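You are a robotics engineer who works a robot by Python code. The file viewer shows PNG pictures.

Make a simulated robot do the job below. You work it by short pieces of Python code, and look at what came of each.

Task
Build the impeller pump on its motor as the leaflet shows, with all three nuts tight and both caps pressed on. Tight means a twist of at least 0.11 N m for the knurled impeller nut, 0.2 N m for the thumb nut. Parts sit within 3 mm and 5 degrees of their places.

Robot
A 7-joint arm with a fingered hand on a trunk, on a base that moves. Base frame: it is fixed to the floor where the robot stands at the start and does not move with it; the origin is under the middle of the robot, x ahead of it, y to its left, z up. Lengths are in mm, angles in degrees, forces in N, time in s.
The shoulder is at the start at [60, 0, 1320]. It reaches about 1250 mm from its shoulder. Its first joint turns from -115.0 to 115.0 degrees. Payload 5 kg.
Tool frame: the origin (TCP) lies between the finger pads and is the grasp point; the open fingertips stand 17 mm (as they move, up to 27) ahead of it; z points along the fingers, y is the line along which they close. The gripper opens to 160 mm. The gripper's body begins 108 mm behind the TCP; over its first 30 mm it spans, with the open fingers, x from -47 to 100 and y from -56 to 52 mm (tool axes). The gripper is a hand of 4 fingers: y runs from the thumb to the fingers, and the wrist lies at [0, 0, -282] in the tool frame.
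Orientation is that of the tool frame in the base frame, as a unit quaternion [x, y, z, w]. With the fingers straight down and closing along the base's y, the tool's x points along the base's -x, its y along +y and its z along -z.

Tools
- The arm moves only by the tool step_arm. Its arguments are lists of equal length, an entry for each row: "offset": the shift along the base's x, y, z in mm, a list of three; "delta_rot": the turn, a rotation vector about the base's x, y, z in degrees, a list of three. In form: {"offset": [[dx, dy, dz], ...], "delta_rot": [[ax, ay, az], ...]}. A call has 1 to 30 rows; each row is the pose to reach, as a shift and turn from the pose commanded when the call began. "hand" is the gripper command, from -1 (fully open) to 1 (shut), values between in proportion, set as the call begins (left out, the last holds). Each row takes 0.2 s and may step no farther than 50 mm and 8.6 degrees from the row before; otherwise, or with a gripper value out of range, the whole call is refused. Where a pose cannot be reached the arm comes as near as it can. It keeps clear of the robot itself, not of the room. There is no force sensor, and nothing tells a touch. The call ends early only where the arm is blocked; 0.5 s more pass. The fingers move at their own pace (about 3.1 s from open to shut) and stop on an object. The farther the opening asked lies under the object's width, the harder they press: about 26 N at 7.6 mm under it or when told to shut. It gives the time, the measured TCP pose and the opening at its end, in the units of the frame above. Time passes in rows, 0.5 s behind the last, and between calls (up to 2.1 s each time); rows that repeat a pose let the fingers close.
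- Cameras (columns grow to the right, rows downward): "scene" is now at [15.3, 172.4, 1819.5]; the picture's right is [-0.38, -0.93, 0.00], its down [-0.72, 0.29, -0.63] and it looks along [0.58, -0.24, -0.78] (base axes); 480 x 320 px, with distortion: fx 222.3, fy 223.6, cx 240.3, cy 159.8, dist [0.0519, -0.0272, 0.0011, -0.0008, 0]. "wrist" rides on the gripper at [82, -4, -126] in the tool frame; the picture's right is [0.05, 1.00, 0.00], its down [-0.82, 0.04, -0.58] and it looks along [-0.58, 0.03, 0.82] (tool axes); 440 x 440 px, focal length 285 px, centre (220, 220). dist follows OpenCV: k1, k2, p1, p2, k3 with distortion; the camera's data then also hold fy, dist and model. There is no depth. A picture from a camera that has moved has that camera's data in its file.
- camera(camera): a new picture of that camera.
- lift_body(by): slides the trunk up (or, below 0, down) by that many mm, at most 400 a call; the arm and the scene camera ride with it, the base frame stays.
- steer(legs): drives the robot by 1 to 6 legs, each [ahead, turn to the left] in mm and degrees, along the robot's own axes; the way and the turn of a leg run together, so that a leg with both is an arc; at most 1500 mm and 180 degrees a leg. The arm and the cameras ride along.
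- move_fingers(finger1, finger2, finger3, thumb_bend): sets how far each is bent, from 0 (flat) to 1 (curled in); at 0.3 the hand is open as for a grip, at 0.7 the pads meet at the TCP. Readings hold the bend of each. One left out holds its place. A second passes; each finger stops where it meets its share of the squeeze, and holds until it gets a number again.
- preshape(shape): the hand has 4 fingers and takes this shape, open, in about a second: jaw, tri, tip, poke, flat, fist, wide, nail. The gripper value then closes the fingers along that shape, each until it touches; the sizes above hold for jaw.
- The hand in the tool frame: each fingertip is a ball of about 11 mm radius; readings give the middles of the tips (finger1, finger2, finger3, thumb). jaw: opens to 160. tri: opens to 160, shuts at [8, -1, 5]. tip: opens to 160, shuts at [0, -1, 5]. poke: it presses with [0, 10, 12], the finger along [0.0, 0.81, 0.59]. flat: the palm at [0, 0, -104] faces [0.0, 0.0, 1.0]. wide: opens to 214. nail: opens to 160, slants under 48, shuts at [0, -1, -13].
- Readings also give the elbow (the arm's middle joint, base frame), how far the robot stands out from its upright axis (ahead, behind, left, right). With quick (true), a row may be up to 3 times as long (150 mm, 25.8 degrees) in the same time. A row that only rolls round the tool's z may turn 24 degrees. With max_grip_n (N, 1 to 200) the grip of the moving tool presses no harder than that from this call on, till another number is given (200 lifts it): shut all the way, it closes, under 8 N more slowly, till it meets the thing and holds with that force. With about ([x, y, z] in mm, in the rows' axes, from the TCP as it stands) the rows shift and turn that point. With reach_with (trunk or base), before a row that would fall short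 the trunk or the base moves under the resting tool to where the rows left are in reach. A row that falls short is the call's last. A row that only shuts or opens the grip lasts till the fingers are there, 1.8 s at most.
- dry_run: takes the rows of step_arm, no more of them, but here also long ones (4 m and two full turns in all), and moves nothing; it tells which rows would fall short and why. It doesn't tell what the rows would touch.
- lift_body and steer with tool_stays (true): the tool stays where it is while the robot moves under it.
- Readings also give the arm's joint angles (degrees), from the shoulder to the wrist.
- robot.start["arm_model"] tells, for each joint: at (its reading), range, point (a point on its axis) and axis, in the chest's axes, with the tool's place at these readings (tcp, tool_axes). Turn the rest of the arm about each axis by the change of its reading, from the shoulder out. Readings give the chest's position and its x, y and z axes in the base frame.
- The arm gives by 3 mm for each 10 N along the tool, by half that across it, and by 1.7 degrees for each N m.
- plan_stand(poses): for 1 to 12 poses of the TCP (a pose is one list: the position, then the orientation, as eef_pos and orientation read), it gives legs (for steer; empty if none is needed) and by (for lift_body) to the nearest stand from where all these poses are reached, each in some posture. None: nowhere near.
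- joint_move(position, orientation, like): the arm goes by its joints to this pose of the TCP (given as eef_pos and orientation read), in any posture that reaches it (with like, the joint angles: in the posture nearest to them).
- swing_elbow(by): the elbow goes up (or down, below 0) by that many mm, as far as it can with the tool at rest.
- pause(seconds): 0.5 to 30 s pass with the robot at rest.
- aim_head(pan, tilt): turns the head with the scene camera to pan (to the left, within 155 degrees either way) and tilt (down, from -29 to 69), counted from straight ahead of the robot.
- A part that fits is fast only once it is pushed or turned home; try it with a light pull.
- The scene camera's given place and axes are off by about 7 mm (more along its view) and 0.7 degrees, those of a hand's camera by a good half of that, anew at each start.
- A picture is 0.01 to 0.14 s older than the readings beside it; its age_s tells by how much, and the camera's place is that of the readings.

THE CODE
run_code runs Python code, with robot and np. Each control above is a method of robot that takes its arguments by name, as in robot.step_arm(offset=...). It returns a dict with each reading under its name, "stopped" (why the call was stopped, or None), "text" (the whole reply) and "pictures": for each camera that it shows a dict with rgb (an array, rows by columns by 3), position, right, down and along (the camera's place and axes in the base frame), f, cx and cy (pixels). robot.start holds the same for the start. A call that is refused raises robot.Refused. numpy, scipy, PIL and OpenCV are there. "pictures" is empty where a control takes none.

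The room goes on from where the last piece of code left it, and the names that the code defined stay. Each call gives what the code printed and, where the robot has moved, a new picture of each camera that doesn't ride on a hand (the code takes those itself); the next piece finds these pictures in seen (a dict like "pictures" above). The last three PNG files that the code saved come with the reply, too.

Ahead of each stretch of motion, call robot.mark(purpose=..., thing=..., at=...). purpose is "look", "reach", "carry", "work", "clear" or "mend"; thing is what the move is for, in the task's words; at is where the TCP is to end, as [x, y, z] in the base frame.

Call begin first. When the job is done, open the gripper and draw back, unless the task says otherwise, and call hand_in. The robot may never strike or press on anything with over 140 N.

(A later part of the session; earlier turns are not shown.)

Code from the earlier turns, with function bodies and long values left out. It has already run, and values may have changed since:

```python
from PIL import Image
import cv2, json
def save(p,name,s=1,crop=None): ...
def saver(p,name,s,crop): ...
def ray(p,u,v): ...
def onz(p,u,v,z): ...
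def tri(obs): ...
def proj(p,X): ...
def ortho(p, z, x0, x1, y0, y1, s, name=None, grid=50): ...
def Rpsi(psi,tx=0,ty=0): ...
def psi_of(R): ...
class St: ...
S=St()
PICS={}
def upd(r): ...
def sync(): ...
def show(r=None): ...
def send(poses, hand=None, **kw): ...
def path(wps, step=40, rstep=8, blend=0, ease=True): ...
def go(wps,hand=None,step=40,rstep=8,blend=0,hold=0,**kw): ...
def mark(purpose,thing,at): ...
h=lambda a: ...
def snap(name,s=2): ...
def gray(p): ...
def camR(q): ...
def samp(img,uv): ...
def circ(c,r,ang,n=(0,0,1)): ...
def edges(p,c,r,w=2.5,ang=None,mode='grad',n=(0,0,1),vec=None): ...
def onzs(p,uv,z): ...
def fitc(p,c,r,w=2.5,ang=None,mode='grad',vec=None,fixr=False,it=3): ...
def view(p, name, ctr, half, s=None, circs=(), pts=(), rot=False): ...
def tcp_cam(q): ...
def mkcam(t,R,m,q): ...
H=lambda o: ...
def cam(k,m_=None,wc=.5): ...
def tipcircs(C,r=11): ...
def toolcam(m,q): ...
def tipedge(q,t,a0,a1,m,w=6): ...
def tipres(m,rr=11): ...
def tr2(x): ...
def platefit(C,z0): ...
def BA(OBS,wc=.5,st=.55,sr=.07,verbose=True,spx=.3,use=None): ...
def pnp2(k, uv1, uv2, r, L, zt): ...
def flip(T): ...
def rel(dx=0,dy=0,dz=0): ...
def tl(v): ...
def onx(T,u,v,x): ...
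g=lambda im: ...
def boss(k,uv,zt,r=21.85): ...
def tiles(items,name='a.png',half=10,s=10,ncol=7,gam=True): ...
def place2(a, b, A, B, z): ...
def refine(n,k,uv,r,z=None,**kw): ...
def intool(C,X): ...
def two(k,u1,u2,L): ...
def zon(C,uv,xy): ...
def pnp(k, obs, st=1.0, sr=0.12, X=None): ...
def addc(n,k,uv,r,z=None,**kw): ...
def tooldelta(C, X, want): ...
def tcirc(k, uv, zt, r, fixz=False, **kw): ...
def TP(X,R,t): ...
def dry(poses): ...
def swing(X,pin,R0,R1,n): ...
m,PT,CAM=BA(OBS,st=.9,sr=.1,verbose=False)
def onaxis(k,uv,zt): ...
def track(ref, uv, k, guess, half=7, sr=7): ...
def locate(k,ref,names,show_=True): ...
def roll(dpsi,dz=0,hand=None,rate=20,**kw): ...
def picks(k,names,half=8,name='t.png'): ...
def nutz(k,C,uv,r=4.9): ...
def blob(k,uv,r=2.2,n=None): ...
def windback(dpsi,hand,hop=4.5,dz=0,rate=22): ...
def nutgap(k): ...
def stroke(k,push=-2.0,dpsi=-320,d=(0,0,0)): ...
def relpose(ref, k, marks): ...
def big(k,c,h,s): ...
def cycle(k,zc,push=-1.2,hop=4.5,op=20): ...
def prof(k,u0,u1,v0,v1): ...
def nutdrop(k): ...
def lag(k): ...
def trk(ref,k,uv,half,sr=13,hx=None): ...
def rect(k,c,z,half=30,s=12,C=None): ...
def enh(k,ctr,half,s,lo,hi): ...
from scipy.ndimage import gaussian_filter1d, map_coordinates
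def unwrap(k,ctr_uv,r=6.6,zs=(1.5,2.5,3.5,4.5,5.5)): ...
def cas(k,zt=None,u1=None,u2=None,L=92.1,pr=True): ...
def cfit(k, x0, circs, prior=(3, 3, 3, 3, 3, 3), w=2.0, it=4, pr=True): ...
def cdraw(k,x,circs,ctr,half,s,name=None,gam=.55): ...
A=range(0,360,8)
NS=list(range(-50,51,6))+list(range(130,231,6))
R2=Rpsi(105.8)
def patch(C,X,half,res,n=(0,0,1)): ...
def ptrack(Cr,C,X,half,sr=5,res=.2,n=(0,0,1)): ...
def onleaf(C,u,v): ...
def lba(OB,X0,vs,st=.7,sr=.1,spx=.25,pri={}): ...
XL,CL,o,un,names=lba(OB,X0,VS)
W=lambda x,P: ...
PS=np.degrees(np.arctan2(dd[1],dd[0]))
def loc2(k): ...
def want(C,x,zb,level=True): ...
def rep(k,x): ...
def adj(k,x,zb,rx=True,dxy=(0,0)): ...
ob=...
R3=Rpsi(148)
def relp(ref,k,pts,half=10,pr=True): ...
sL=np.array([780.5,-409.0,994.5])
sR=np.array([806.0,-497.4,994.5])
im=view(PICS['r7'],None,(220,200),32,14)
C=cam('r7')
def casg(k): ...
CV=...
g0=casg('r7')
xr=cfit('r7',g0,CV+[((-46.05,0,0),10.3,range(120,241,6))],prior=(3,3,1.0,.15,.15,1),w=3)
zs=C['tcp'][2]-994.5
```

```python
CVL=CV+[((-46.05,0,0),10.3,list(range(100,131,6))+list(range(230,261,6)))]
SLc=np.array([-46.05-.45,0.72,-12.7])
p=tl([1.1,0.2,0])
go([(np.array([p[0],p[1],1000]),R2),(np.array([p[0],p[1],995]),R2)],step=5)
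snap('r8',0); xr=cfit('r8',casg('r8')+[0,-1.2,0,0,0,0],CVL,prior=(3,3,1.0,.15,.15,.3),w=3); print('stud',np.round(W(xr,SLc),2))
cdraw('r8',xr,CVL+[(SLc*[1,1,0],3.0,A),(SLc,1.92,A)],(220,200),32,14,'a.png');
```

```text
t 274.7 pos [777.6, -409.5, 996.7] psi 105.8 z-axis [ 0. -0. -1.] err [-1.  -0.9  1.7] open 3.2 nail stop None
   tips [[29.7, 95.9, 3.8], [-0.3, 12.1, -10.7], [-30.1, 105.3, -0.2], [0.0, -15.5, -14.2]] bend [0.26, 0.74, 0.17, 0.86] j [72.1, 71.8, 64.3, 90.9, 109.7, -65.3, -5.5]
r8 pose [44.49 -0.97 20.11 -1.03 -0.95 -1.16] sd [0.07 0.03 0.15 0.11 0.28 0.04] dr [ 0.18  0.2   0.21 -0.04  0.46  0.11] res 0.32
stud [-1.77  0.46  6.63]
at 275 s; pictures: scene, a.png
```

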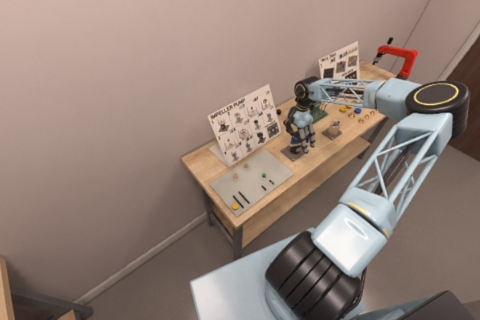

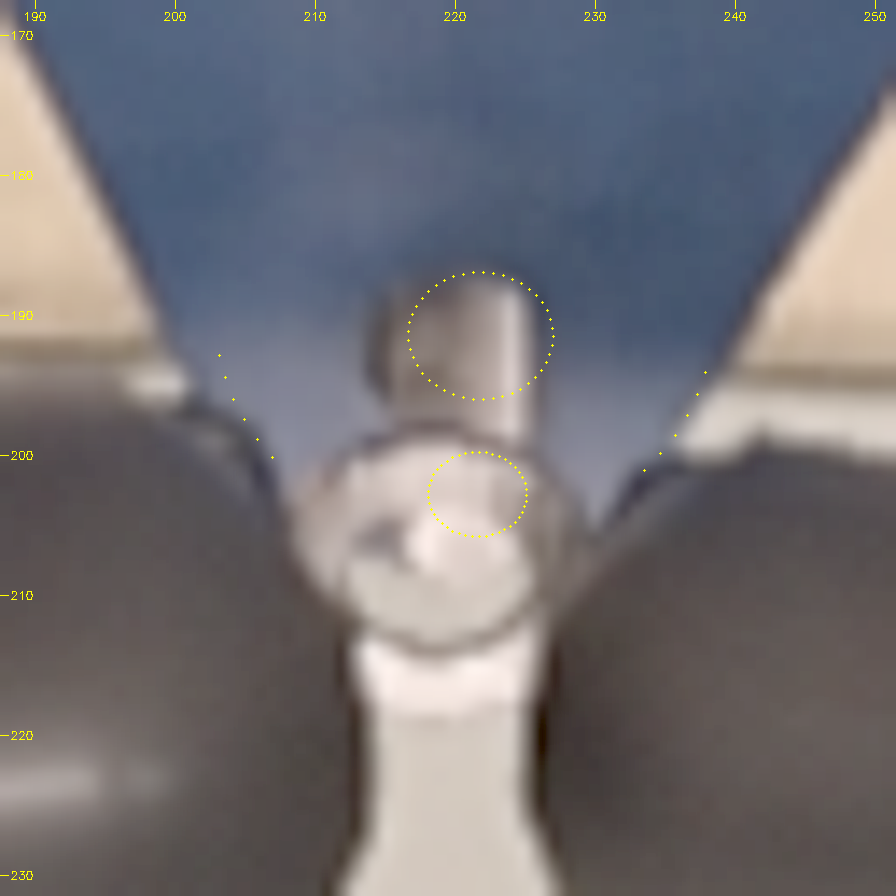

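```python
print(np.round(casg('r8'),2))
def casfit(k,circs,g=None,pr=True):
    g=casg(k) if g is None else np.array(g,float); T=toolcam(m,PICS[k]); best=None
    img=np.asarray(PICS[k]['rgb']).astype(float); gx=cv2.Sobel(cv2.GaussianBlur(img,(0,0),.8),-1,1,0); gy=cv2.Sobel(cv2.GaussianBlur(img,(0,0),.8),-1,0,1); G=np.sqrt(np.sqrt((gx**2+gy**2).sum(2)))
    P=np.vstack([np.array(c)+np.stack([r*np.cos(np.radians(an)),r*np.sin(np.radians(an)),0*np.radians(an)],1) for c,r,an in [(c,r,np.array(an,float)) for c,r,an in circs]])
    for dx in np.arange(-4,4.1,.4):
        for dy in np.arange(-4,4.1,.4):
            x=g+[dx,dy,0,0,0,0]; u=proj(T,W(x,P)); ok=(u>1).all(1)&(u<438).all(1); v=map_coordinates(G,[u[ok,1],u[ok,0]],order=1).mean()
            if best is None or v>best[0]: best=(v,x)
    return cfit(k,best[1],circs,prior=(1,1,.4,.05,.05,.1),w=1.3,pr=pr)
xr7=casfit('r7',CVL); print('stud',np.round(W(xr7,SLc),2))
xr=casfit('r8',CVL); print('stud',np.round(W(xr,SLc),2))
cdraw('r8',xr,CVL+[(SLc*[1,1,0],3.0,A),(SLc,1.92,A)],(220,200),32,14,'a.png');
```

```text
[46.31 -1.72 14.51 -0.02 -0.07 -0.2 ]
r7 pose [48.25 -1.76 22.81 -0.05  0.11 -0.09] sd [0.02 0.01 0.06 0.04 0.05 0.03] dr [-0.01 -0.1   0.1   0.02  0.01  0.28] res 0.24
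stud [ 1.73 -0.98 10.2 ]
r8 pose [46.68 -0.99 14.01 -0.14  0.18 -0.05] sd [0.03 0.01 0.06 0.05 0.11 0.03] dr [-0.01 -0.05  0.04  0.05  0.06  0.02] res 0.22
stud [ 0.14 -0.26  1.46]
at 275 s; pictures: a.png
```

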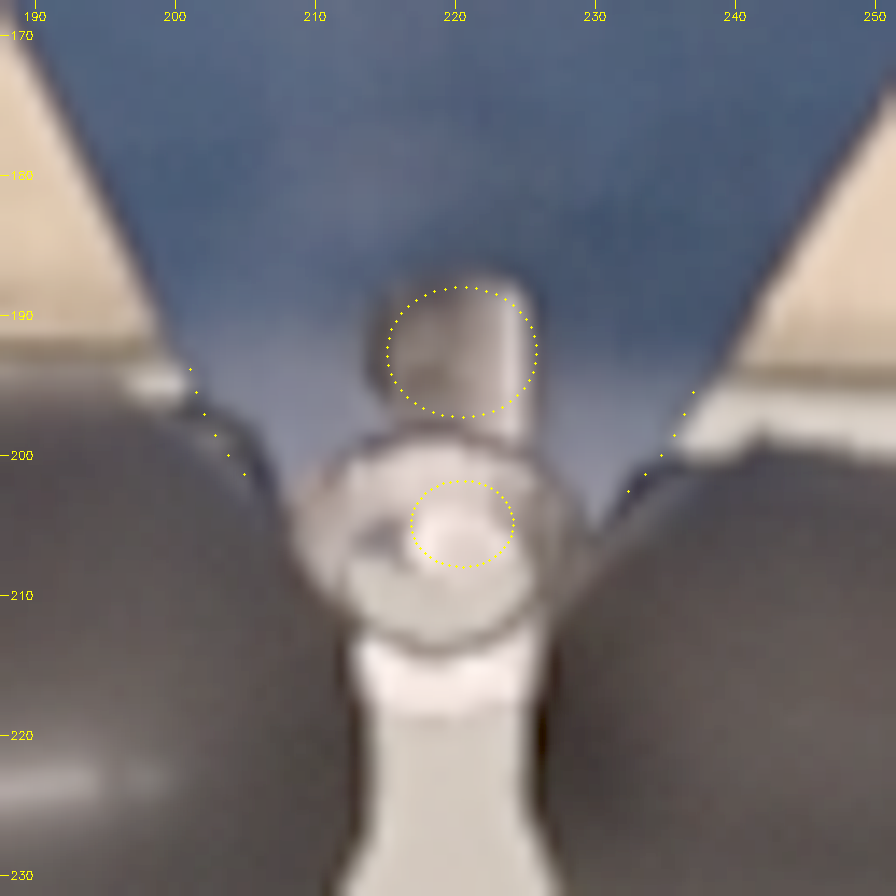

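```python
p=tl([-0.1,0.65,0])
go([(np.array([p[0],p[1],993.6]),R2),(np.array([p[0],p[1],989.3]),R2)],step=1.5)
snap('r9',0); xr=casfit('r9',CVL); print('stud',np.round(W(xr,SLc),2))
cdraw('r9',xr,CVL+[(SLc,1.92,A)],(220,205),32,14,'a.png');
```

```text
t 275.7 pos [779.5, -410.3, 989.5] psi 105.8 z-axis [ 0. -0. -1.] err [ 1.5 -1.6  0.2] open 3.2 nail stop None
   tips [[29.7, 95.9, 3.8], [-0.3, 12.1, -10.7], [-30.1, 105.3, -0.2], [0.0, -15.5, -14.2]] bend [0.26, 0.74, 0.17, 0.86] j [72.0, 72.2, 63.9, 90.8, 109.4, -64.9, -5.5]
r9 pose [46.33 -1.71  8.27 -0.02 -0.   -0.03] sd [0.02 0.01 0.05 0.03 0.05 0.03] dr [-0.09 -0.09  0.13  0.06  0.   -0.3 ] res 0.23
stud [-0.17 -0.97 -4.43]
at 276 s; pictures: scene, a.png
```

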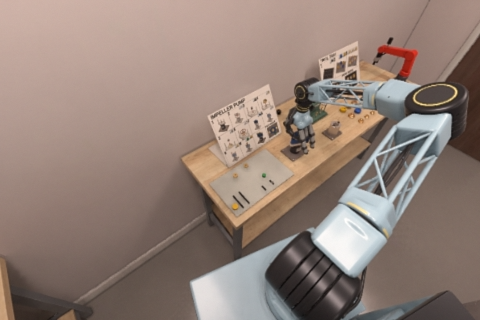

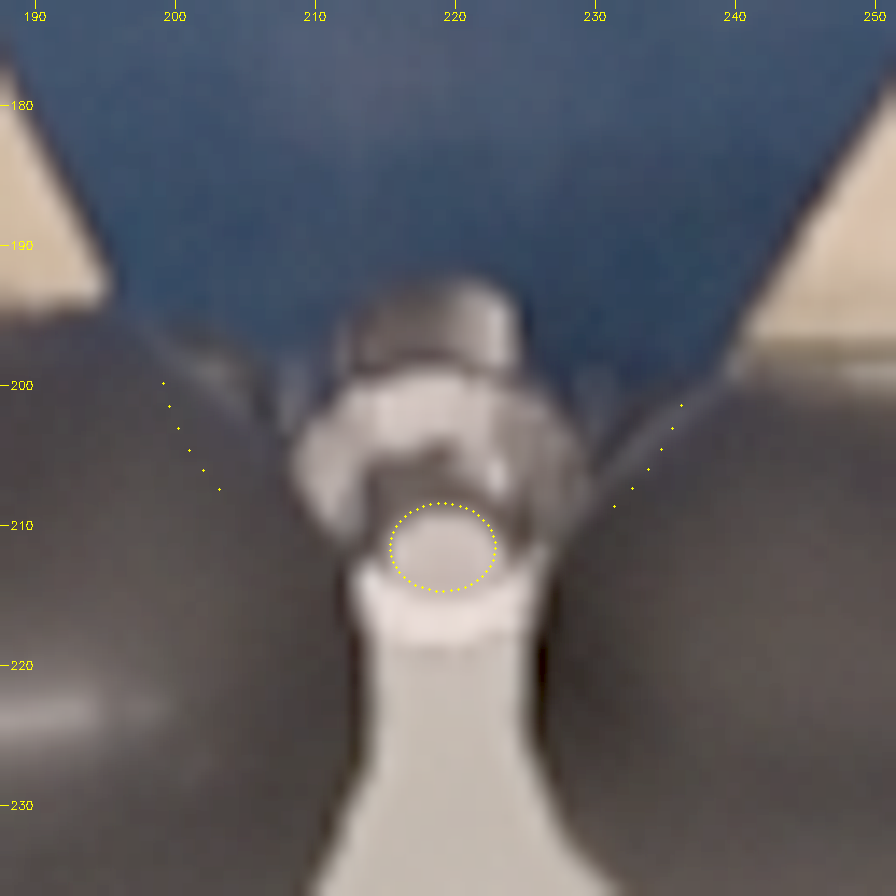

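```python
go([(rel(dz=-4.5),R2)],step=2.3)
mark('clear','washer',[779,-409,1018])
go([(S.cp,R2)],hand=H(14),max_grip_n=200)
go([(np.array([777,-405,1018]),R2)],step=17)
snap('s0',0)
im=view(PICS['s0'],None,(220,170),40,11); Image.fromarray((255*(im/255.)**.6).astype(np.uint8)).save('a.png')
```

```text
t 276.4 pos [780.2, -410.5, 984.4] psi 105.8 z-axis [ 0.  0. -1.] err [ 2.2 -1.8 -0.4] open 3.5 nail stop None
   tips [[29.7, 95.9, 3.8], [-0.3, 12.1, -10.7], [-30.1, 105.3, -0.2], [0.0, -15.5, -14.2]] bend [0.26, 0.74, 0.17, 0.86] j [71.8, 72.5, 63.6, 90.7, 109.1, -64.6, -5.4]
t 277.9 pos [780.3, -410.8, 984.4] psi 105.8 z-axis [ 0. -0. -1.] err [ 2.3 -2.1 -0.4] open 13.6 nail stop None
   tips [[29.6, 124.3, -14.4], [1.0, 17.7, -11.6], [-30.2, 121.0, -11.5], [-0.3, -19.9, -14.1]] bend [0.03, 0.71, 0.04, 0.57] j [71.8, 72.5, 63.6, 90.7, 109.1, -64.7, -5.4]
t 278.8 pos [779.0, -406.8, 1020.2] psi 105.8 z-axis [ 0.  0. -1.] err [ 2.  -1.8  2.2] open 13.7 nail stop None
   tips [[29.9, 124.1, -15.4], [1.0, 17.7, -11.6], [-30.0, 125.6, -15.0], [-0.3, -19.9, -14.1]] bend [0.02, 0.71, 0.01, 0.57] j [72.5, 70.0, 65.3, 91.5, 111.2, -66.3, -5.8]
at 279 s; pictures: scene, a.png
```

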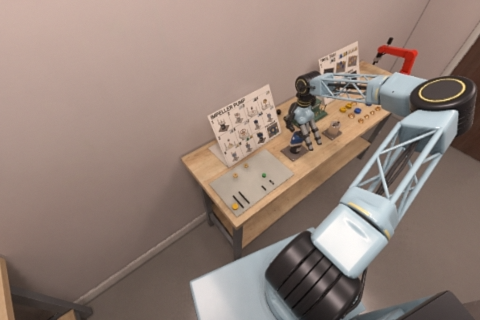

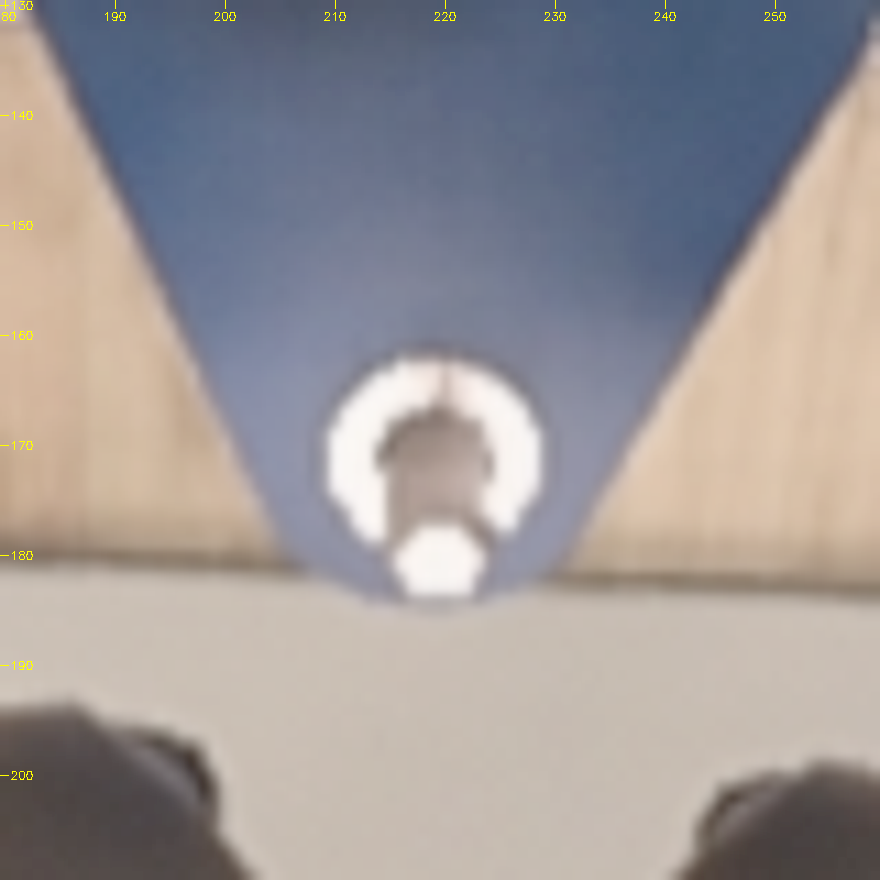

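```python
R4=Rpsi(195.5); WA=np.array([644.3,-230.6,865.5])
mark('reach','washer',[WA[0],WA[1],861.5])
go([(np.array([752,-372,1015]),Rpsi(122)),(np.array([648,-236,905]),R4),(np.array([WA[0]-1.2,WA[1]+2,890]),R4),(np.array([WA[0]-1.2,WA[1]+2,873]),R4)],blend=14,step=26); S.psi=195.5
snap('s1')
im=view(PICS['s1'],None,(220,200),40,11); Image.fromarray((255*(im/255.)**.6).astype(np.uint8)).save('a.png')
```

```text
t 282.1 pos [644.3, -230.4, 872.5] psi -164.6 z-axis [-0. -0. -1.] err [ 1.2 -1.8 -0.5] open 13.7 nail stop None
   tips [[29.9, 124.1, -15.4], [1.0, 17.7, -11.6], [-30.0, 125.6, -15.0], [-0.3, -19.9, -14.1]] bend [0.02, 0.71, 0.01, 0.57] j [75.0, 78.0, 59.8, 120.5, 85.1, -58.2, -61.6]
at 282 s; pictures: scene, w_s1.png, a.png
```

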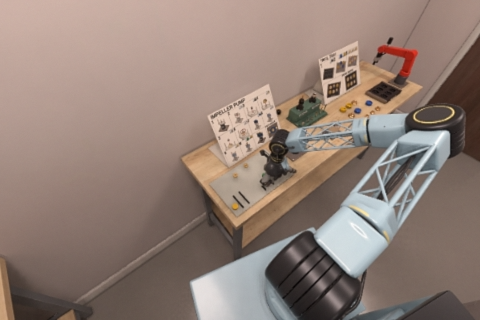

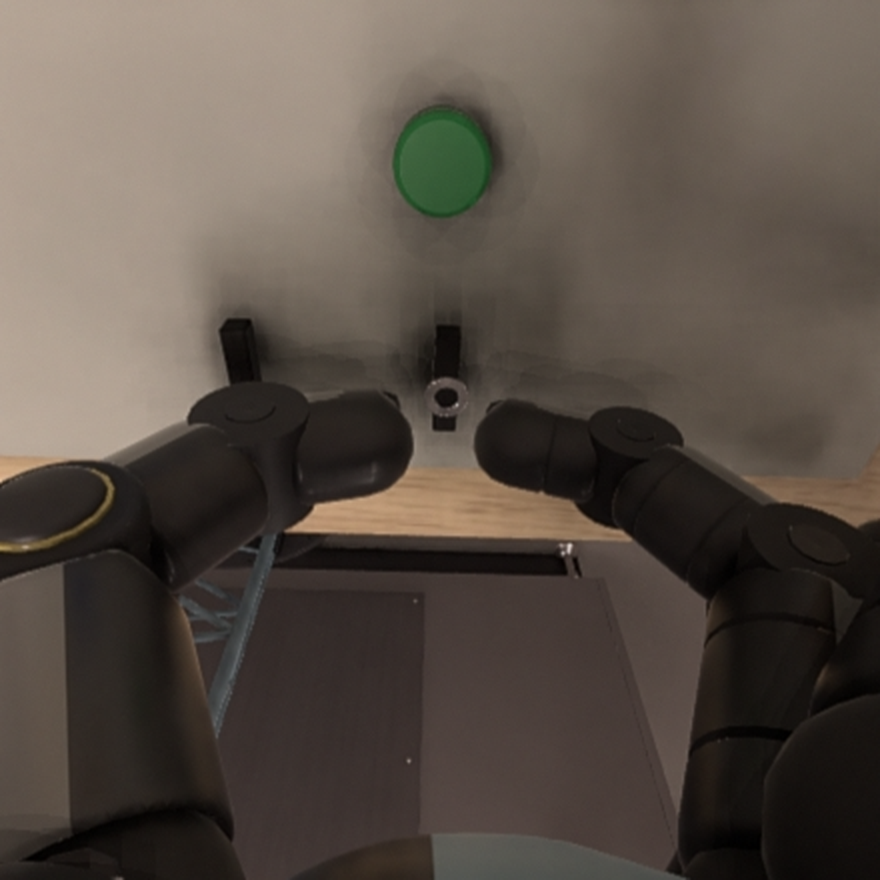

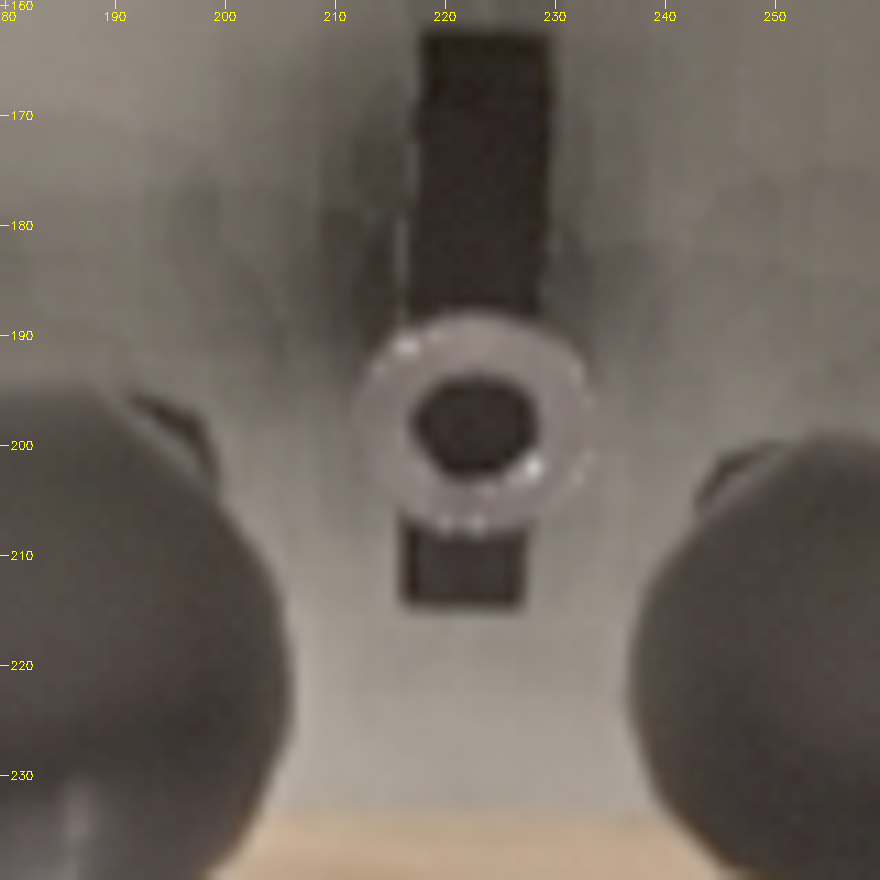

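```python
def prof(k,u0,u1,v0,v1):
    a=np.asarray(PICS[k]['rgb']).astype(float).mean(2); vs=np.arange(v0,v1,.05); us=np.arange(u0,u1+.1,1.)
    p=np.mean([map_coordinates(a,[vs+(u-us.mean())*.035,np.full_like(vs,u)],order=3) for u in us],0); d=np.gradient(gaussian_filter1d(p,6))
    from scipy.signal import find_peaks
    i,_=find_peaks(np.abs(d),height=.12); return [(round(vs[j],2),round(d[j],2)) for j in i],us.mean()
for k,u0,u1,v0,v1 in [('i2',204,214,302,326),('i3',204,214,302,326),('i4',206,215,283,305),('i1',205,213,263,284)]:
    pk,u=prof(k,u0,u1,v0,v1); C=cam(k); print(k,pk)
    if len(pk)>=3:
        b=onz(C,u,pk[0][0],856.3); nrm=np.array([-np.sin(np.radians(15.5)),np.cos(np.radians(15.5)),0]); o,d=ray(C,u,pk[1][0]); t=o+d*((b-o)@nrm)/(d@nrm); t2=onz(C,u,pk[-1][0],t[2]); print('  height %.2f width %.2f'%(t[2]-856.3,(t2-t)@nrm))
C=cam('s1'); print(C['tcp'])
for zt in (7,8.3): print(tcirc('s1',(222.6,198.3),zt,3.2,fixz=True))
print(tri([(cam(k),*u) for k,u in list(ob.items())+[('s1',(222.7,198.4))]]))
```

```text
i2 [(np.float64(304.3), np.float64(-0.6)), (np.float64(306.9), np.float64(-2.23)), (np.float64(316.1), np.float64(0.8)), (np.float64(317.85), np.float64(-0.19)), (np.float64(319.0), np.float64(-0.17)), (np.float64(321.35), np.float64(2.96))]
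  height 2.12 width 16.01
i3 [(np.float64(304.8), np.float64(-0.69)), (np.float64(307.25), np.float64(-1.86)), (np.float64(316.2), np.float64(1.06)), (np.float64(317.85), np.float64(-0.39)), (np.float64(321.75), np.float64(2.72)), (np.float64(324.05), np.float64(-0.15))]
  height 2.01 width 18.92
i4 [(np.float64(283.75), np.float64(-0.94)), (np.float64(286.9), np.float64(-1.76)), (np.float64(294.3), np.float64(0.95)), (np.float64(295.95), np.float64(-0.18)), (np.float64(297.75), np.float64(-0.14)), (np.float64(300.2), np.float64(3.0)), (np.float64(302.0), np.float64(-0.29))]
  height 3.00 width 16.98
i1 [(np.float64(263.6), np.float64(-0.24)), (np.float64(265.45), np.float64(-1.1)), (np.float64(267.95), np.float64(-2.0)), (np.float64(274.3), np.float64(0.95)), (np.float64(275.95), np.float64(-0.16)), (np.float64(277.15), np.float64(-0.12)), (np.float64(279.75), np.float64(2.35))]
  height 2.07 width 16.28
[ 644.44 -229.77  872.29]
(array([0.9 , 0.92, 7.  ]), np.float64(3.13), 0.06, array([222.74, 198.34]))
(array([0.11, 0.98, 8.3 ]), np.float64(3.16), 0.06, array([222.74, 198.33]))
(array([ 644.29, -230.6 ,  865.35]), [0.3, 0.6, 1.4, 0.9, 0.5, 0.6, 1.6, 1.1])
at 282 s; pictures: none, as the robot has not moved
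```

```python
nrm=np.array([-np.sin(np.radians(15.5)),np.cos(np.radians(15.5)),0])
for k,u,v in [('i2',209,(306.9,316.1,321.35)),('i3',209,(307.25,316.2,321.75)),('i4',210.5,(286.9,294.3,300.2)),('i1',209,(267.95,274.3,279.75))]:
    C=cam(k); b=onz(C,u,v[0],856.3); o,d=ray(C,u,v[1]); t=o+d*((b-o)@nrm)/(d@nrm); t2=onz(C,u,v[2],t[2]); print(k,'height %.2f width %.2f'%(t[2]-856.3,(t2-t)@nrm),'centre offset to washer %.2f'%(((t+t2)/2-WA)@nrm))
# green cap's foot / mat level check in this picture
for k in ['r4','r1','r0']: print(k,cam(k)['tcp'])
```

```text
i2 height 7.33 width 5.74 centre offset to washer -0.49
i3 height 7.19 width 6.12 centre offset to washer 0.73
i4 height 6.92 width 6.56 centre offset to washer 1.58
i1 height 6.94 width 6.17 centre offset to washer 1.27
r4 [ 818.41 -182.45  854.67]
r1 [ 819.33 -182.26  856.16]
r0 [ 818.2  -184.08  866.77]
at 282 s; pictures: none, as the robot has not moved
```

```python
p=tl([0.6,1.2,0])
go([(np.array([p[0],p[1],866]),R4),(np.array([p[0],p[1],860.5]),R4)],step=6)
snap('s2',0); C=cam('s2'); zt=C['tcp'][2]-865.2; print(C['tcp'],tcirc('s2',(220,210),zt,3.15,fixz=True))
for k in ['s1','s2']:
    C=cam(k); z=C['tcp'][2]-868; u=proj(C,[698.3,-212.6,868])[0]; print(k,tcirc(k,tuple(u),z,10.2,fixz=True),tcirc(k,tuple(u),z,10.2))
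im=np.hstack([view(PICS[k],None,(220,205),32,11) for k in ('r4','s2')]); Image.fromarray((255*(im/255.)**.6).astype(np.uint8)).save('a.png')
```

```text
t 283.2 pos [645.2, -230.8, 860.6] psi -164.6 z-axis [-0. -0. -1.] err [ 1.2 -1.2  0.1] open 13.7 nail stop None
   tips [[29.9, 124.1, -15.4], [1.0, 17.7, -11.6], [-30.0, 125.6, -15.0], [-0.3, -19.9, -14.1]] bend [0.02, 0.71, 0.01, 0.57] j [74.6, 78.8, 58.9, 119.9, 84.2, -57.6, -61.5]
[ 644.57 -230.81  860.88] (array([ 0.62, -0.04, -4.32]), np.float64(3.12), 0.06, array([221.04, 210.3 ]))
s1 (array([56.69, -2.69,  4.29]), np.float64(10.16), 0.14, array([222.01,  87.1 ])) (array([56.55, -2.72,  5.04]), np.float64(10.21), 0.15, array([221.92,  87.1 ]))
s2 (array([57.93, -4.46, -7.12]), np.float64(10.17), 0.04, array([217.82,  89.33])) (array([54.7 , -4.54,  4.16]), np.float64(10.2), 0.12, array([217.37,  92.03]))
at 283 s; pictures: scene, a.png
```

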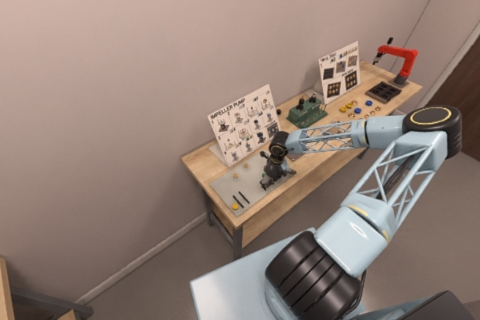

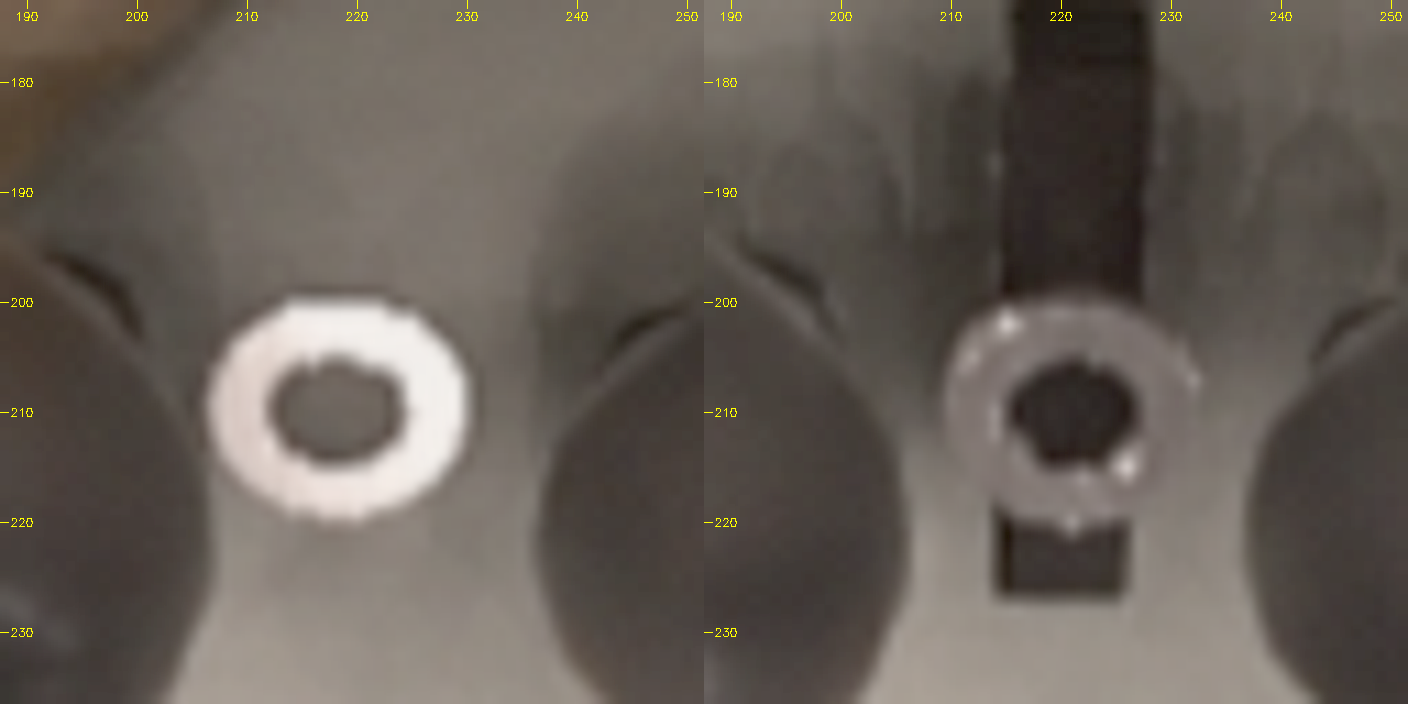

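```python
go([(S.cp,R4)],hand=1,max_grip_n=8,hold=1)
snap('s3',0)
mark('carry','washer',[806,-497.4,985])
go([(rel(dz=20),R4)],step=7)
snap('s4',0)
im=np.hstack([view(PICS[k],None,(220,205),32,11) for k in ('s3','s4')]); Image.fromarray((255*(im/255.)**.6).astype(np.uint8)).save('a.png')
```

```text
t 284.7 pos [645.2, -231.2, 860.8] psi -164.7 z-axis [-0. -0. -1.] err [ 1.2 -1.6  0.3] open 2.1 nail stop None
   tips [[30.4, 110.6, -3.8], [-0.3, 11.0, -12.4], [-29.4, 111.5, -5.2], [0.4, -14.6, -13.8]] bend [0.14, 0.74, 0.12, 0.86] j [74.6, 78.7, 58.9, 119.9, 84.2, -57.6, -61.5]
t 285.9 pos [645.5, -231.5, 881.3] psi -164.6 z-axis [-0. -0. -1.] err [ 1.5 -1.9  0.8] open 2.2 nail stop None
   tips [[30.0, 108.8, -3.9], [-0.3, 11.0, -12.4], [-29.7, 109.2, -3.3], [0.4, -14.6, -13.8]] bend [0.15, 0.74, 0.15, 0.86] j [75.1, 77.0, 60.2, 120.7, 86.2, -58.0, -62.0]
at 286 s; pictures: scene, a.png
```

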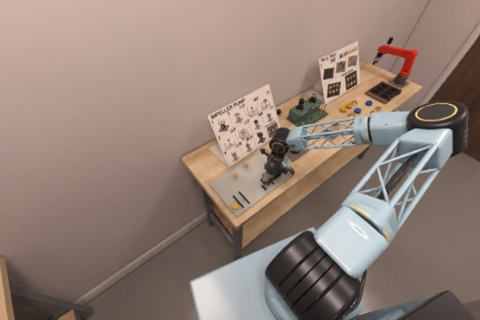

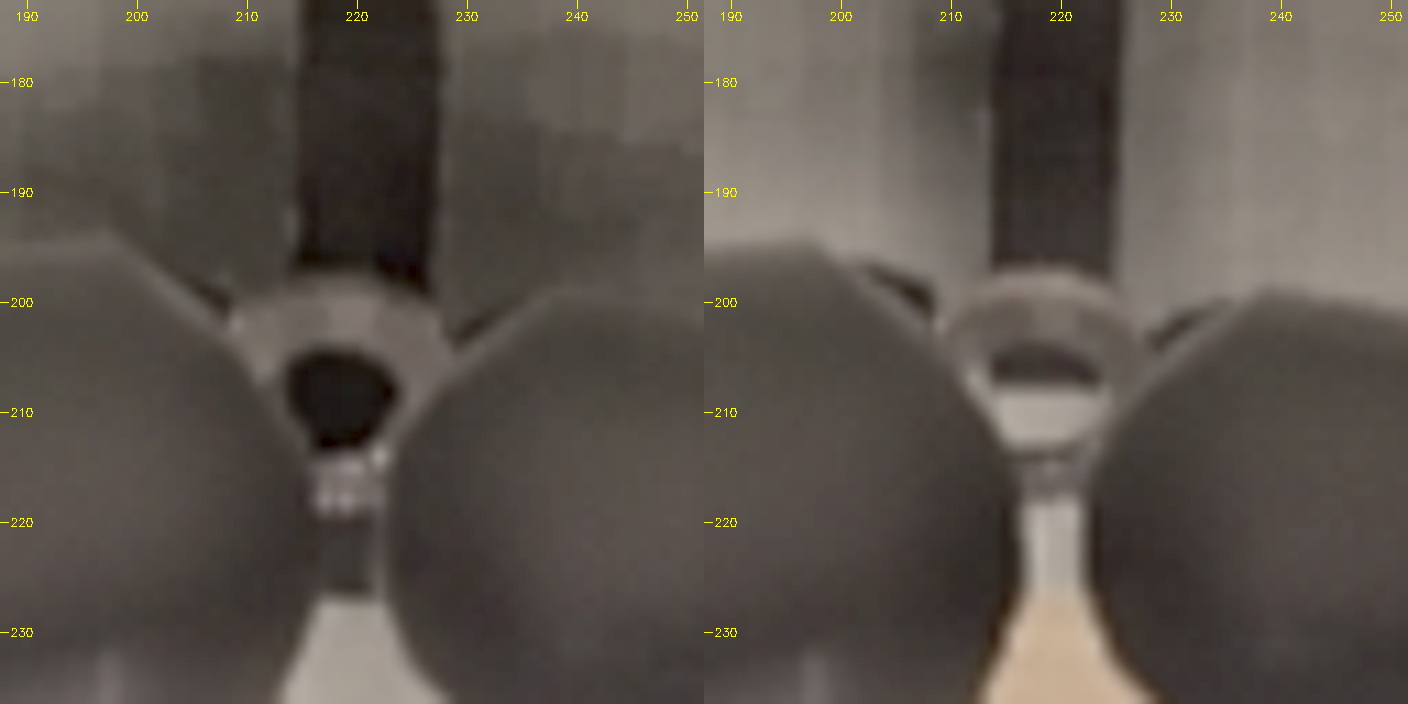

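```python
go([(np.array([652,-240,925]),R4),(np.array([745,-385,1026]),Rpsi(122)),(np.array([sR[0]-1.5,sR[1]+2,1026]),R2),(np.array([sR[0]-1.5,sR[1]+2,1003.5]),R2)],blend=14,step=28); S.psi=105.8
snap('s5')
im=view(PICS['s5'],None,(220,200),32,14); Image.fromarray((255*(im/255.)**.6).astype(np.uint8)).save('a.png')
```

```text
t 289.9 pos [804.1, -495.2, 1005.3] psi 106.1 z-axis [ 0. -0. -1.] err [-0.4  0.2  1.8] open 2.2 nail stop None
   tips [[30.0, 108.8, -3.9], [-0.3, 11.0, -12.4], [-29.7, 109.2, -3.3], [0.4, -14.6, -13.8]] bend [0.15, 0.74, 0.15, 0.86] j [70.4, 74.4, 63.8, 77.0, 112.3, -69.2, -17.1]
at 290 s; pictures: scene, w_s5.png, a.png
```

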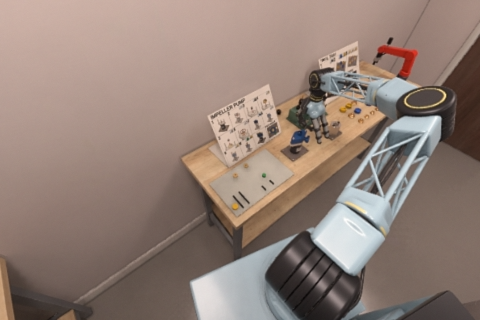

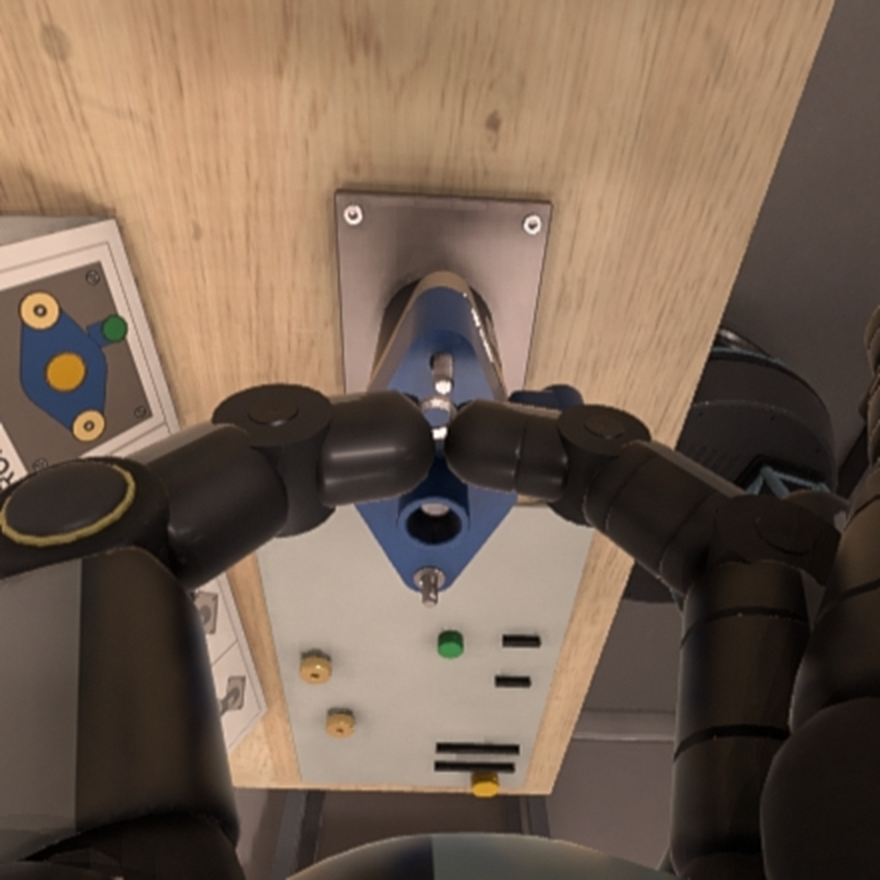

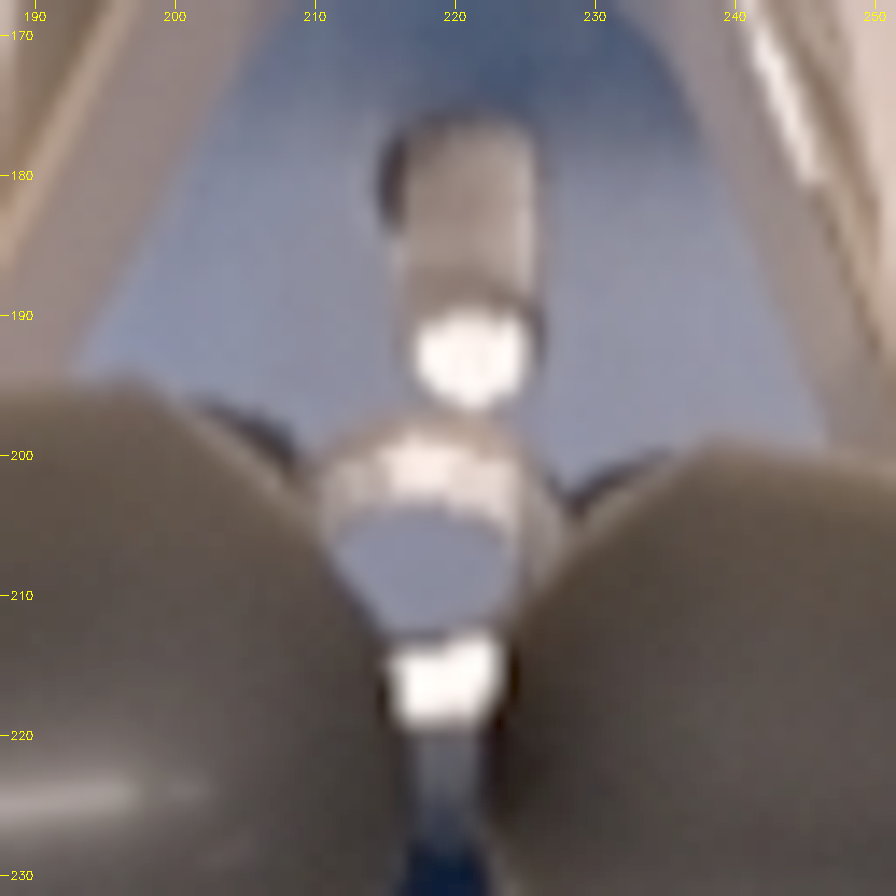

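```python
C=cam('s5'); zs=C['tcp'][2]-994.5; st=onaxis('s5',(221.2,192.8),zs); wa=onaxis('s5',(218.3,208.6),-4.2); print(C['tcp'],st,wa, onaxis('s5',(215,300.5),zs))
d=st-wa; p=tl([d[0]*.8,d[1]*.8,0])
go([(np.array([p[0],p[1],999]),R2),(np.array([p[0],p[1],994.2]),R2)],step=5)
snap('s6',0)
im=view(PICS['s6'],None,(220,200),32,14); Image.fromarray((255*(im/255.)**.6).astype(np.uint8)).save('a.png')
```

```text
[ 804.66 -495.37 1005.55] [ 1.94  0.05 11.05] [ 1.5  -1.48 -4.2 ] [-89.34   0.56  11.05]
t 290.6 pos [804.5, -496.6, 997.4] psi 106.1 z-axis [ 0. -0. -1.] err [ 1.1 -0.5  3.2] open 2.2 nail stop None
   tips [[30.0, 108.8, -3.9], [-0.3, 11.0, -12.4], [-29.7, 109.2, -3.3], [0.4, -14.6, -13.8]] bend [0.15, 0.74, 0.15, 0.86] j [70.4, 74.9, 63.3, 77.0, 111.9, -68.6, -17.2]
at 291 s; pictures: scene, a.png
```

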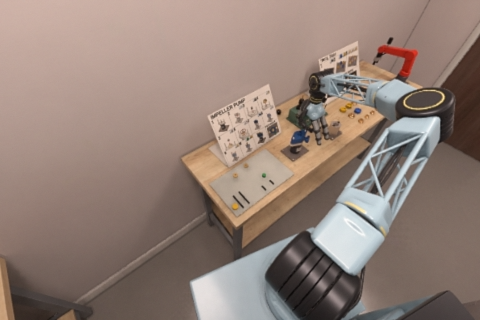

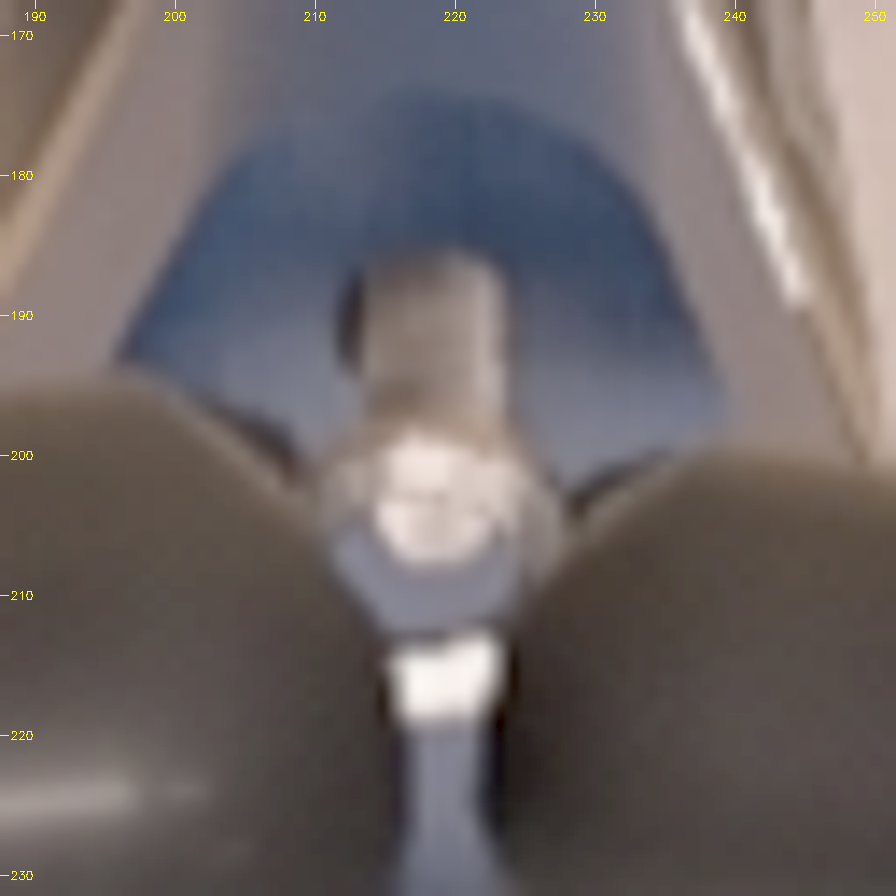

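```python
for k in ['s5','s6']:
    C=loc2(k); zs=C['tcp'][2]-994.5
    print(k,'stud',np.round(onaxis(k,(221.2,192.8) if k=='s5' else (218.4,204.4),zs),2),np.round(intool(C,[*XL['sR'][:2],994.5]),2))
for k in ['r7','r8','r9']:
    C=loc2(k); print(k,np.round(intool(C,[*XL['sL'][:2],994.5]),2))
```

```text
pnp s5 tcp [ 804.77 -494.88 1005.62] d [ 0.11  0.49  0.07 -0.02  0.02  0.05] res [[0.2, -0.3], [-0.0, 0.6], [-0.3, 0.9], [0.6, -0.3], [0.3, -0.5], [-0.1, -0.2], [0.5, 0.2], [0.4, -0.0], [-0.3, 0.4], [-0.4, -0.1], [-0.4, -0.2]]
s5 stud [ 1.9   0.05 11.12] [ 2.95  0.06 11.14]
pnp s6 tcp [ 803.84 -496.29  995.72] d [-0.25  0.44 -0.57 -0.13  0.    0.12] res [[0.2, -0.2], [-0.1, 0.9], [-0.3, 1.0], [0.6, -0.4], [0.5, -0.5], [-0.1, -0.2], [0.6, 0.1], [0.4, -0.1], [-0.3, 0.2], [-0.2, -0.1], [-0.5, -0.1]]
s6 stud [ 0.57 -1.4   1.22] [ 1.9  -1.23  1.24]
pnp r7 tcp [ 778.65 -408.14 1004.81] d [-1.03 -1.28  0.07 -0.08  0.02  0.15] res [[0.5, -0.3], [0.1, -0.5], [0.0, -0.2], [0.5, 0.1], [0.2, 0.0], [-0.4, 0.2], [-0.3, 0.2]]
r7 [ 1.61 -1.06 10.31]
pnp r8 tcp [ 779.13 -409.63  996.42] d [ 0.24 -0.43  0.16 -0.06 -0.02  0.05] res [[0.4, -0.3], [0.1, -0.5], [0.0, -0.3], [0.4, 0.1], [0.0, -0.1], [-0.5, 0.5], [-0.6, 0.3]]
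r8 [ 0.03 -1.01  1.92]
pnp r9 tcp [ 778.93 -409.92  990.05] d [-0.19 -0.63  1.08 -0.03  0.    0.11] res [[0.6, -0.2], [0.1, -0.6], [-0.1, -0.2], [0.6, 0.1], [0.2, 0.0], [-0.3, 0.4], [-0.7, 0.3]]
r9 [-0.18 -1.28 -4.45]
at 291 s; pictures: none, as the robot has not moved
```

```python
p=tl([-0.6,0.05,0])
go([(np.array([p[0],p[1],992.6]),R2),(np.array([p[0],p[1],986.3]),R2)],step=1.6)
snap('s7',0); C=loc2('s7'); print(np.round(intool(C,[*XL['sR'][:2],994.5]),2))
im=view(PICS['s7'],None,(220,205),32,14); Image.fromarray((255*(im/255.)**.6).astype(np.uint8)).save('a.png')
```

```text
t 292.3 pos [805.3, -496.2, 987.3] psi 106.1 z-axis [ 0.   -0.01 -1.  ] err [ 2.1 -0.7  1. ] open 2.1 nail stop None
   tips [[30.0, 108.8, -3.9], [-0.3, 11.0, -12.4], [-29.7, 109.2, -3.3], [0.1, -13.5, -13.7]] bend [0.15, 0.74, 0.15, 0.86] j [70.2, 75.5, 63.0, 76.8, 111.5, -68.0, -17.1]
pnp s7 tcp [ 804.34 -496.21  987.04] d [ 0.13  0.09  0.41 -0.07 -0.01  0.09] res [[0.3, -0.3], [-0.1, 0.6], [-0.1, 1.1], [0.5, -0.3], [0.4, -0.5], [-0.2, -0.2], [0.6, 0.2], [0.3, 0.1], [-0.5, -0.2], [-0.7, -0.0]]
[ 1.89 -0.74 -7.45]
at 292 s; pictures: scene, a.png
```

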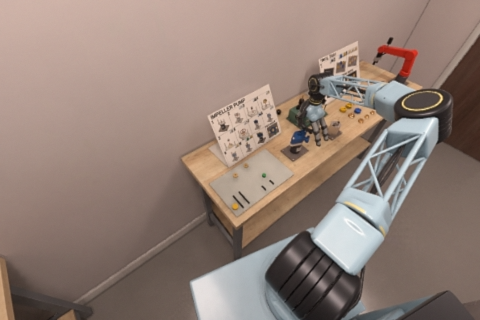

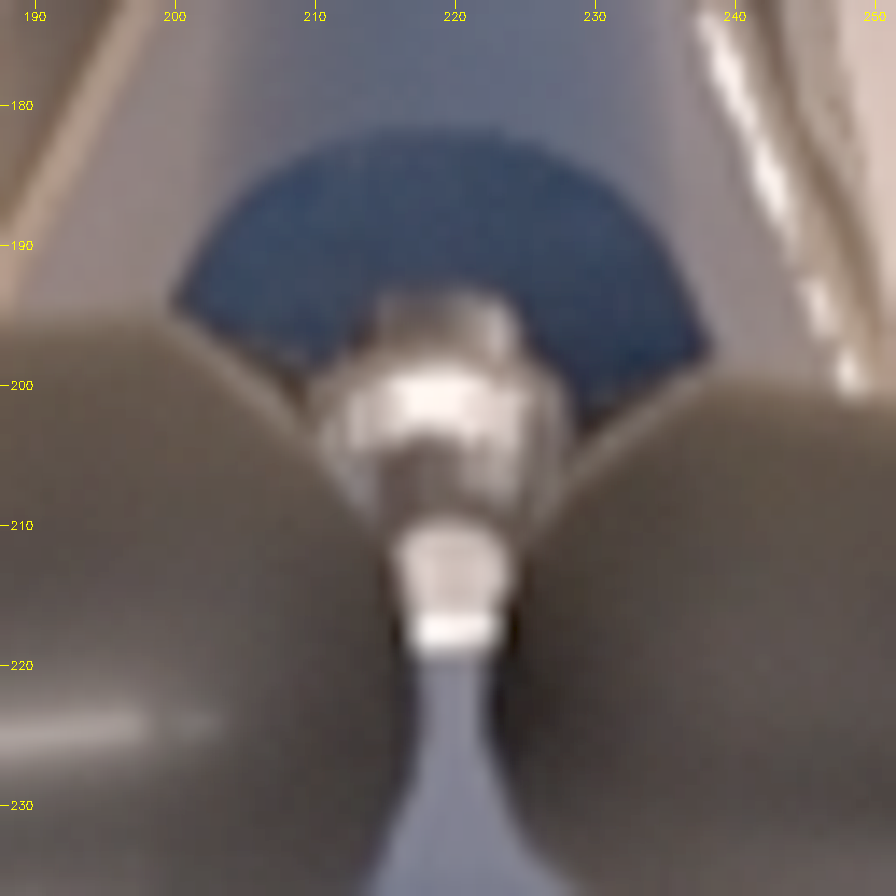

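```python
mark('clear','washer',[795,-462,1026])
go([(rel(dz=-1),R2)],step=1)
go([(S.cp,R2)],hand=H(27),max_grip_n=200)
go([(rel(dz=26),R2),(np.array([794,-460,1028]),R2)],step=20,blend=10)
snap('s8')
```

```text
t 292.9 pos [804.9, -497.4, 985.4] psi 106.1 z-axis [ 0. -0. -1.] err [ 1.7 -1.9  0.1] open 2.1 nail stop None
   tips [[30.0, 108.8, -3.9], [-0.3, 11.0, -12.4], [-29.7, 109.2, -3.3], [0.1, -13.5, -13.7]] bend [0.15, 0.74, 0.15, 0.86] j [70.2, 75.6, 62.9, 76.8, 111.5, -68.0, -17.1]
t 294.7 pos [805.0, -497.6, 985.4] psi 106.1 z-axis [ 0.   -0.01 -1.  ] err [ 1.8 -2.1  0.1] open 26.9 nail stop None
   tips [[30.0, 120.6, -11.7], [0.4, 24.0, -11.4], [-30.1, 123.8, -15.1], [-0.5, -27.5, -14.5]] bend [0.03, 0.69, 0.02, 0.53] j [70.2, 75.6, 62.9, 76.8, 111.5, -68.0, -17.1]
t 296.1 pos [794.5, -461.8, 1030.0] psi 106.0 z-axis [ 0.01 -0.01 -1.  ] err [ 0.5 -1.8  2. ] open 27.0 nail stop None
   tips [[30.4, 119.1, -9.8], [0.4, 24.0, -11.4], [-30.1, 123.8, -15.1], [-0.5, -27.5, -14.5]] bend [0.05, 0.69, 0.02, 0.53] j [71.6, 71.2, 64.6, 83.1, 113.0, -68.5, -13.1]
at 296 s; pictures: scene, w_s8.png
```

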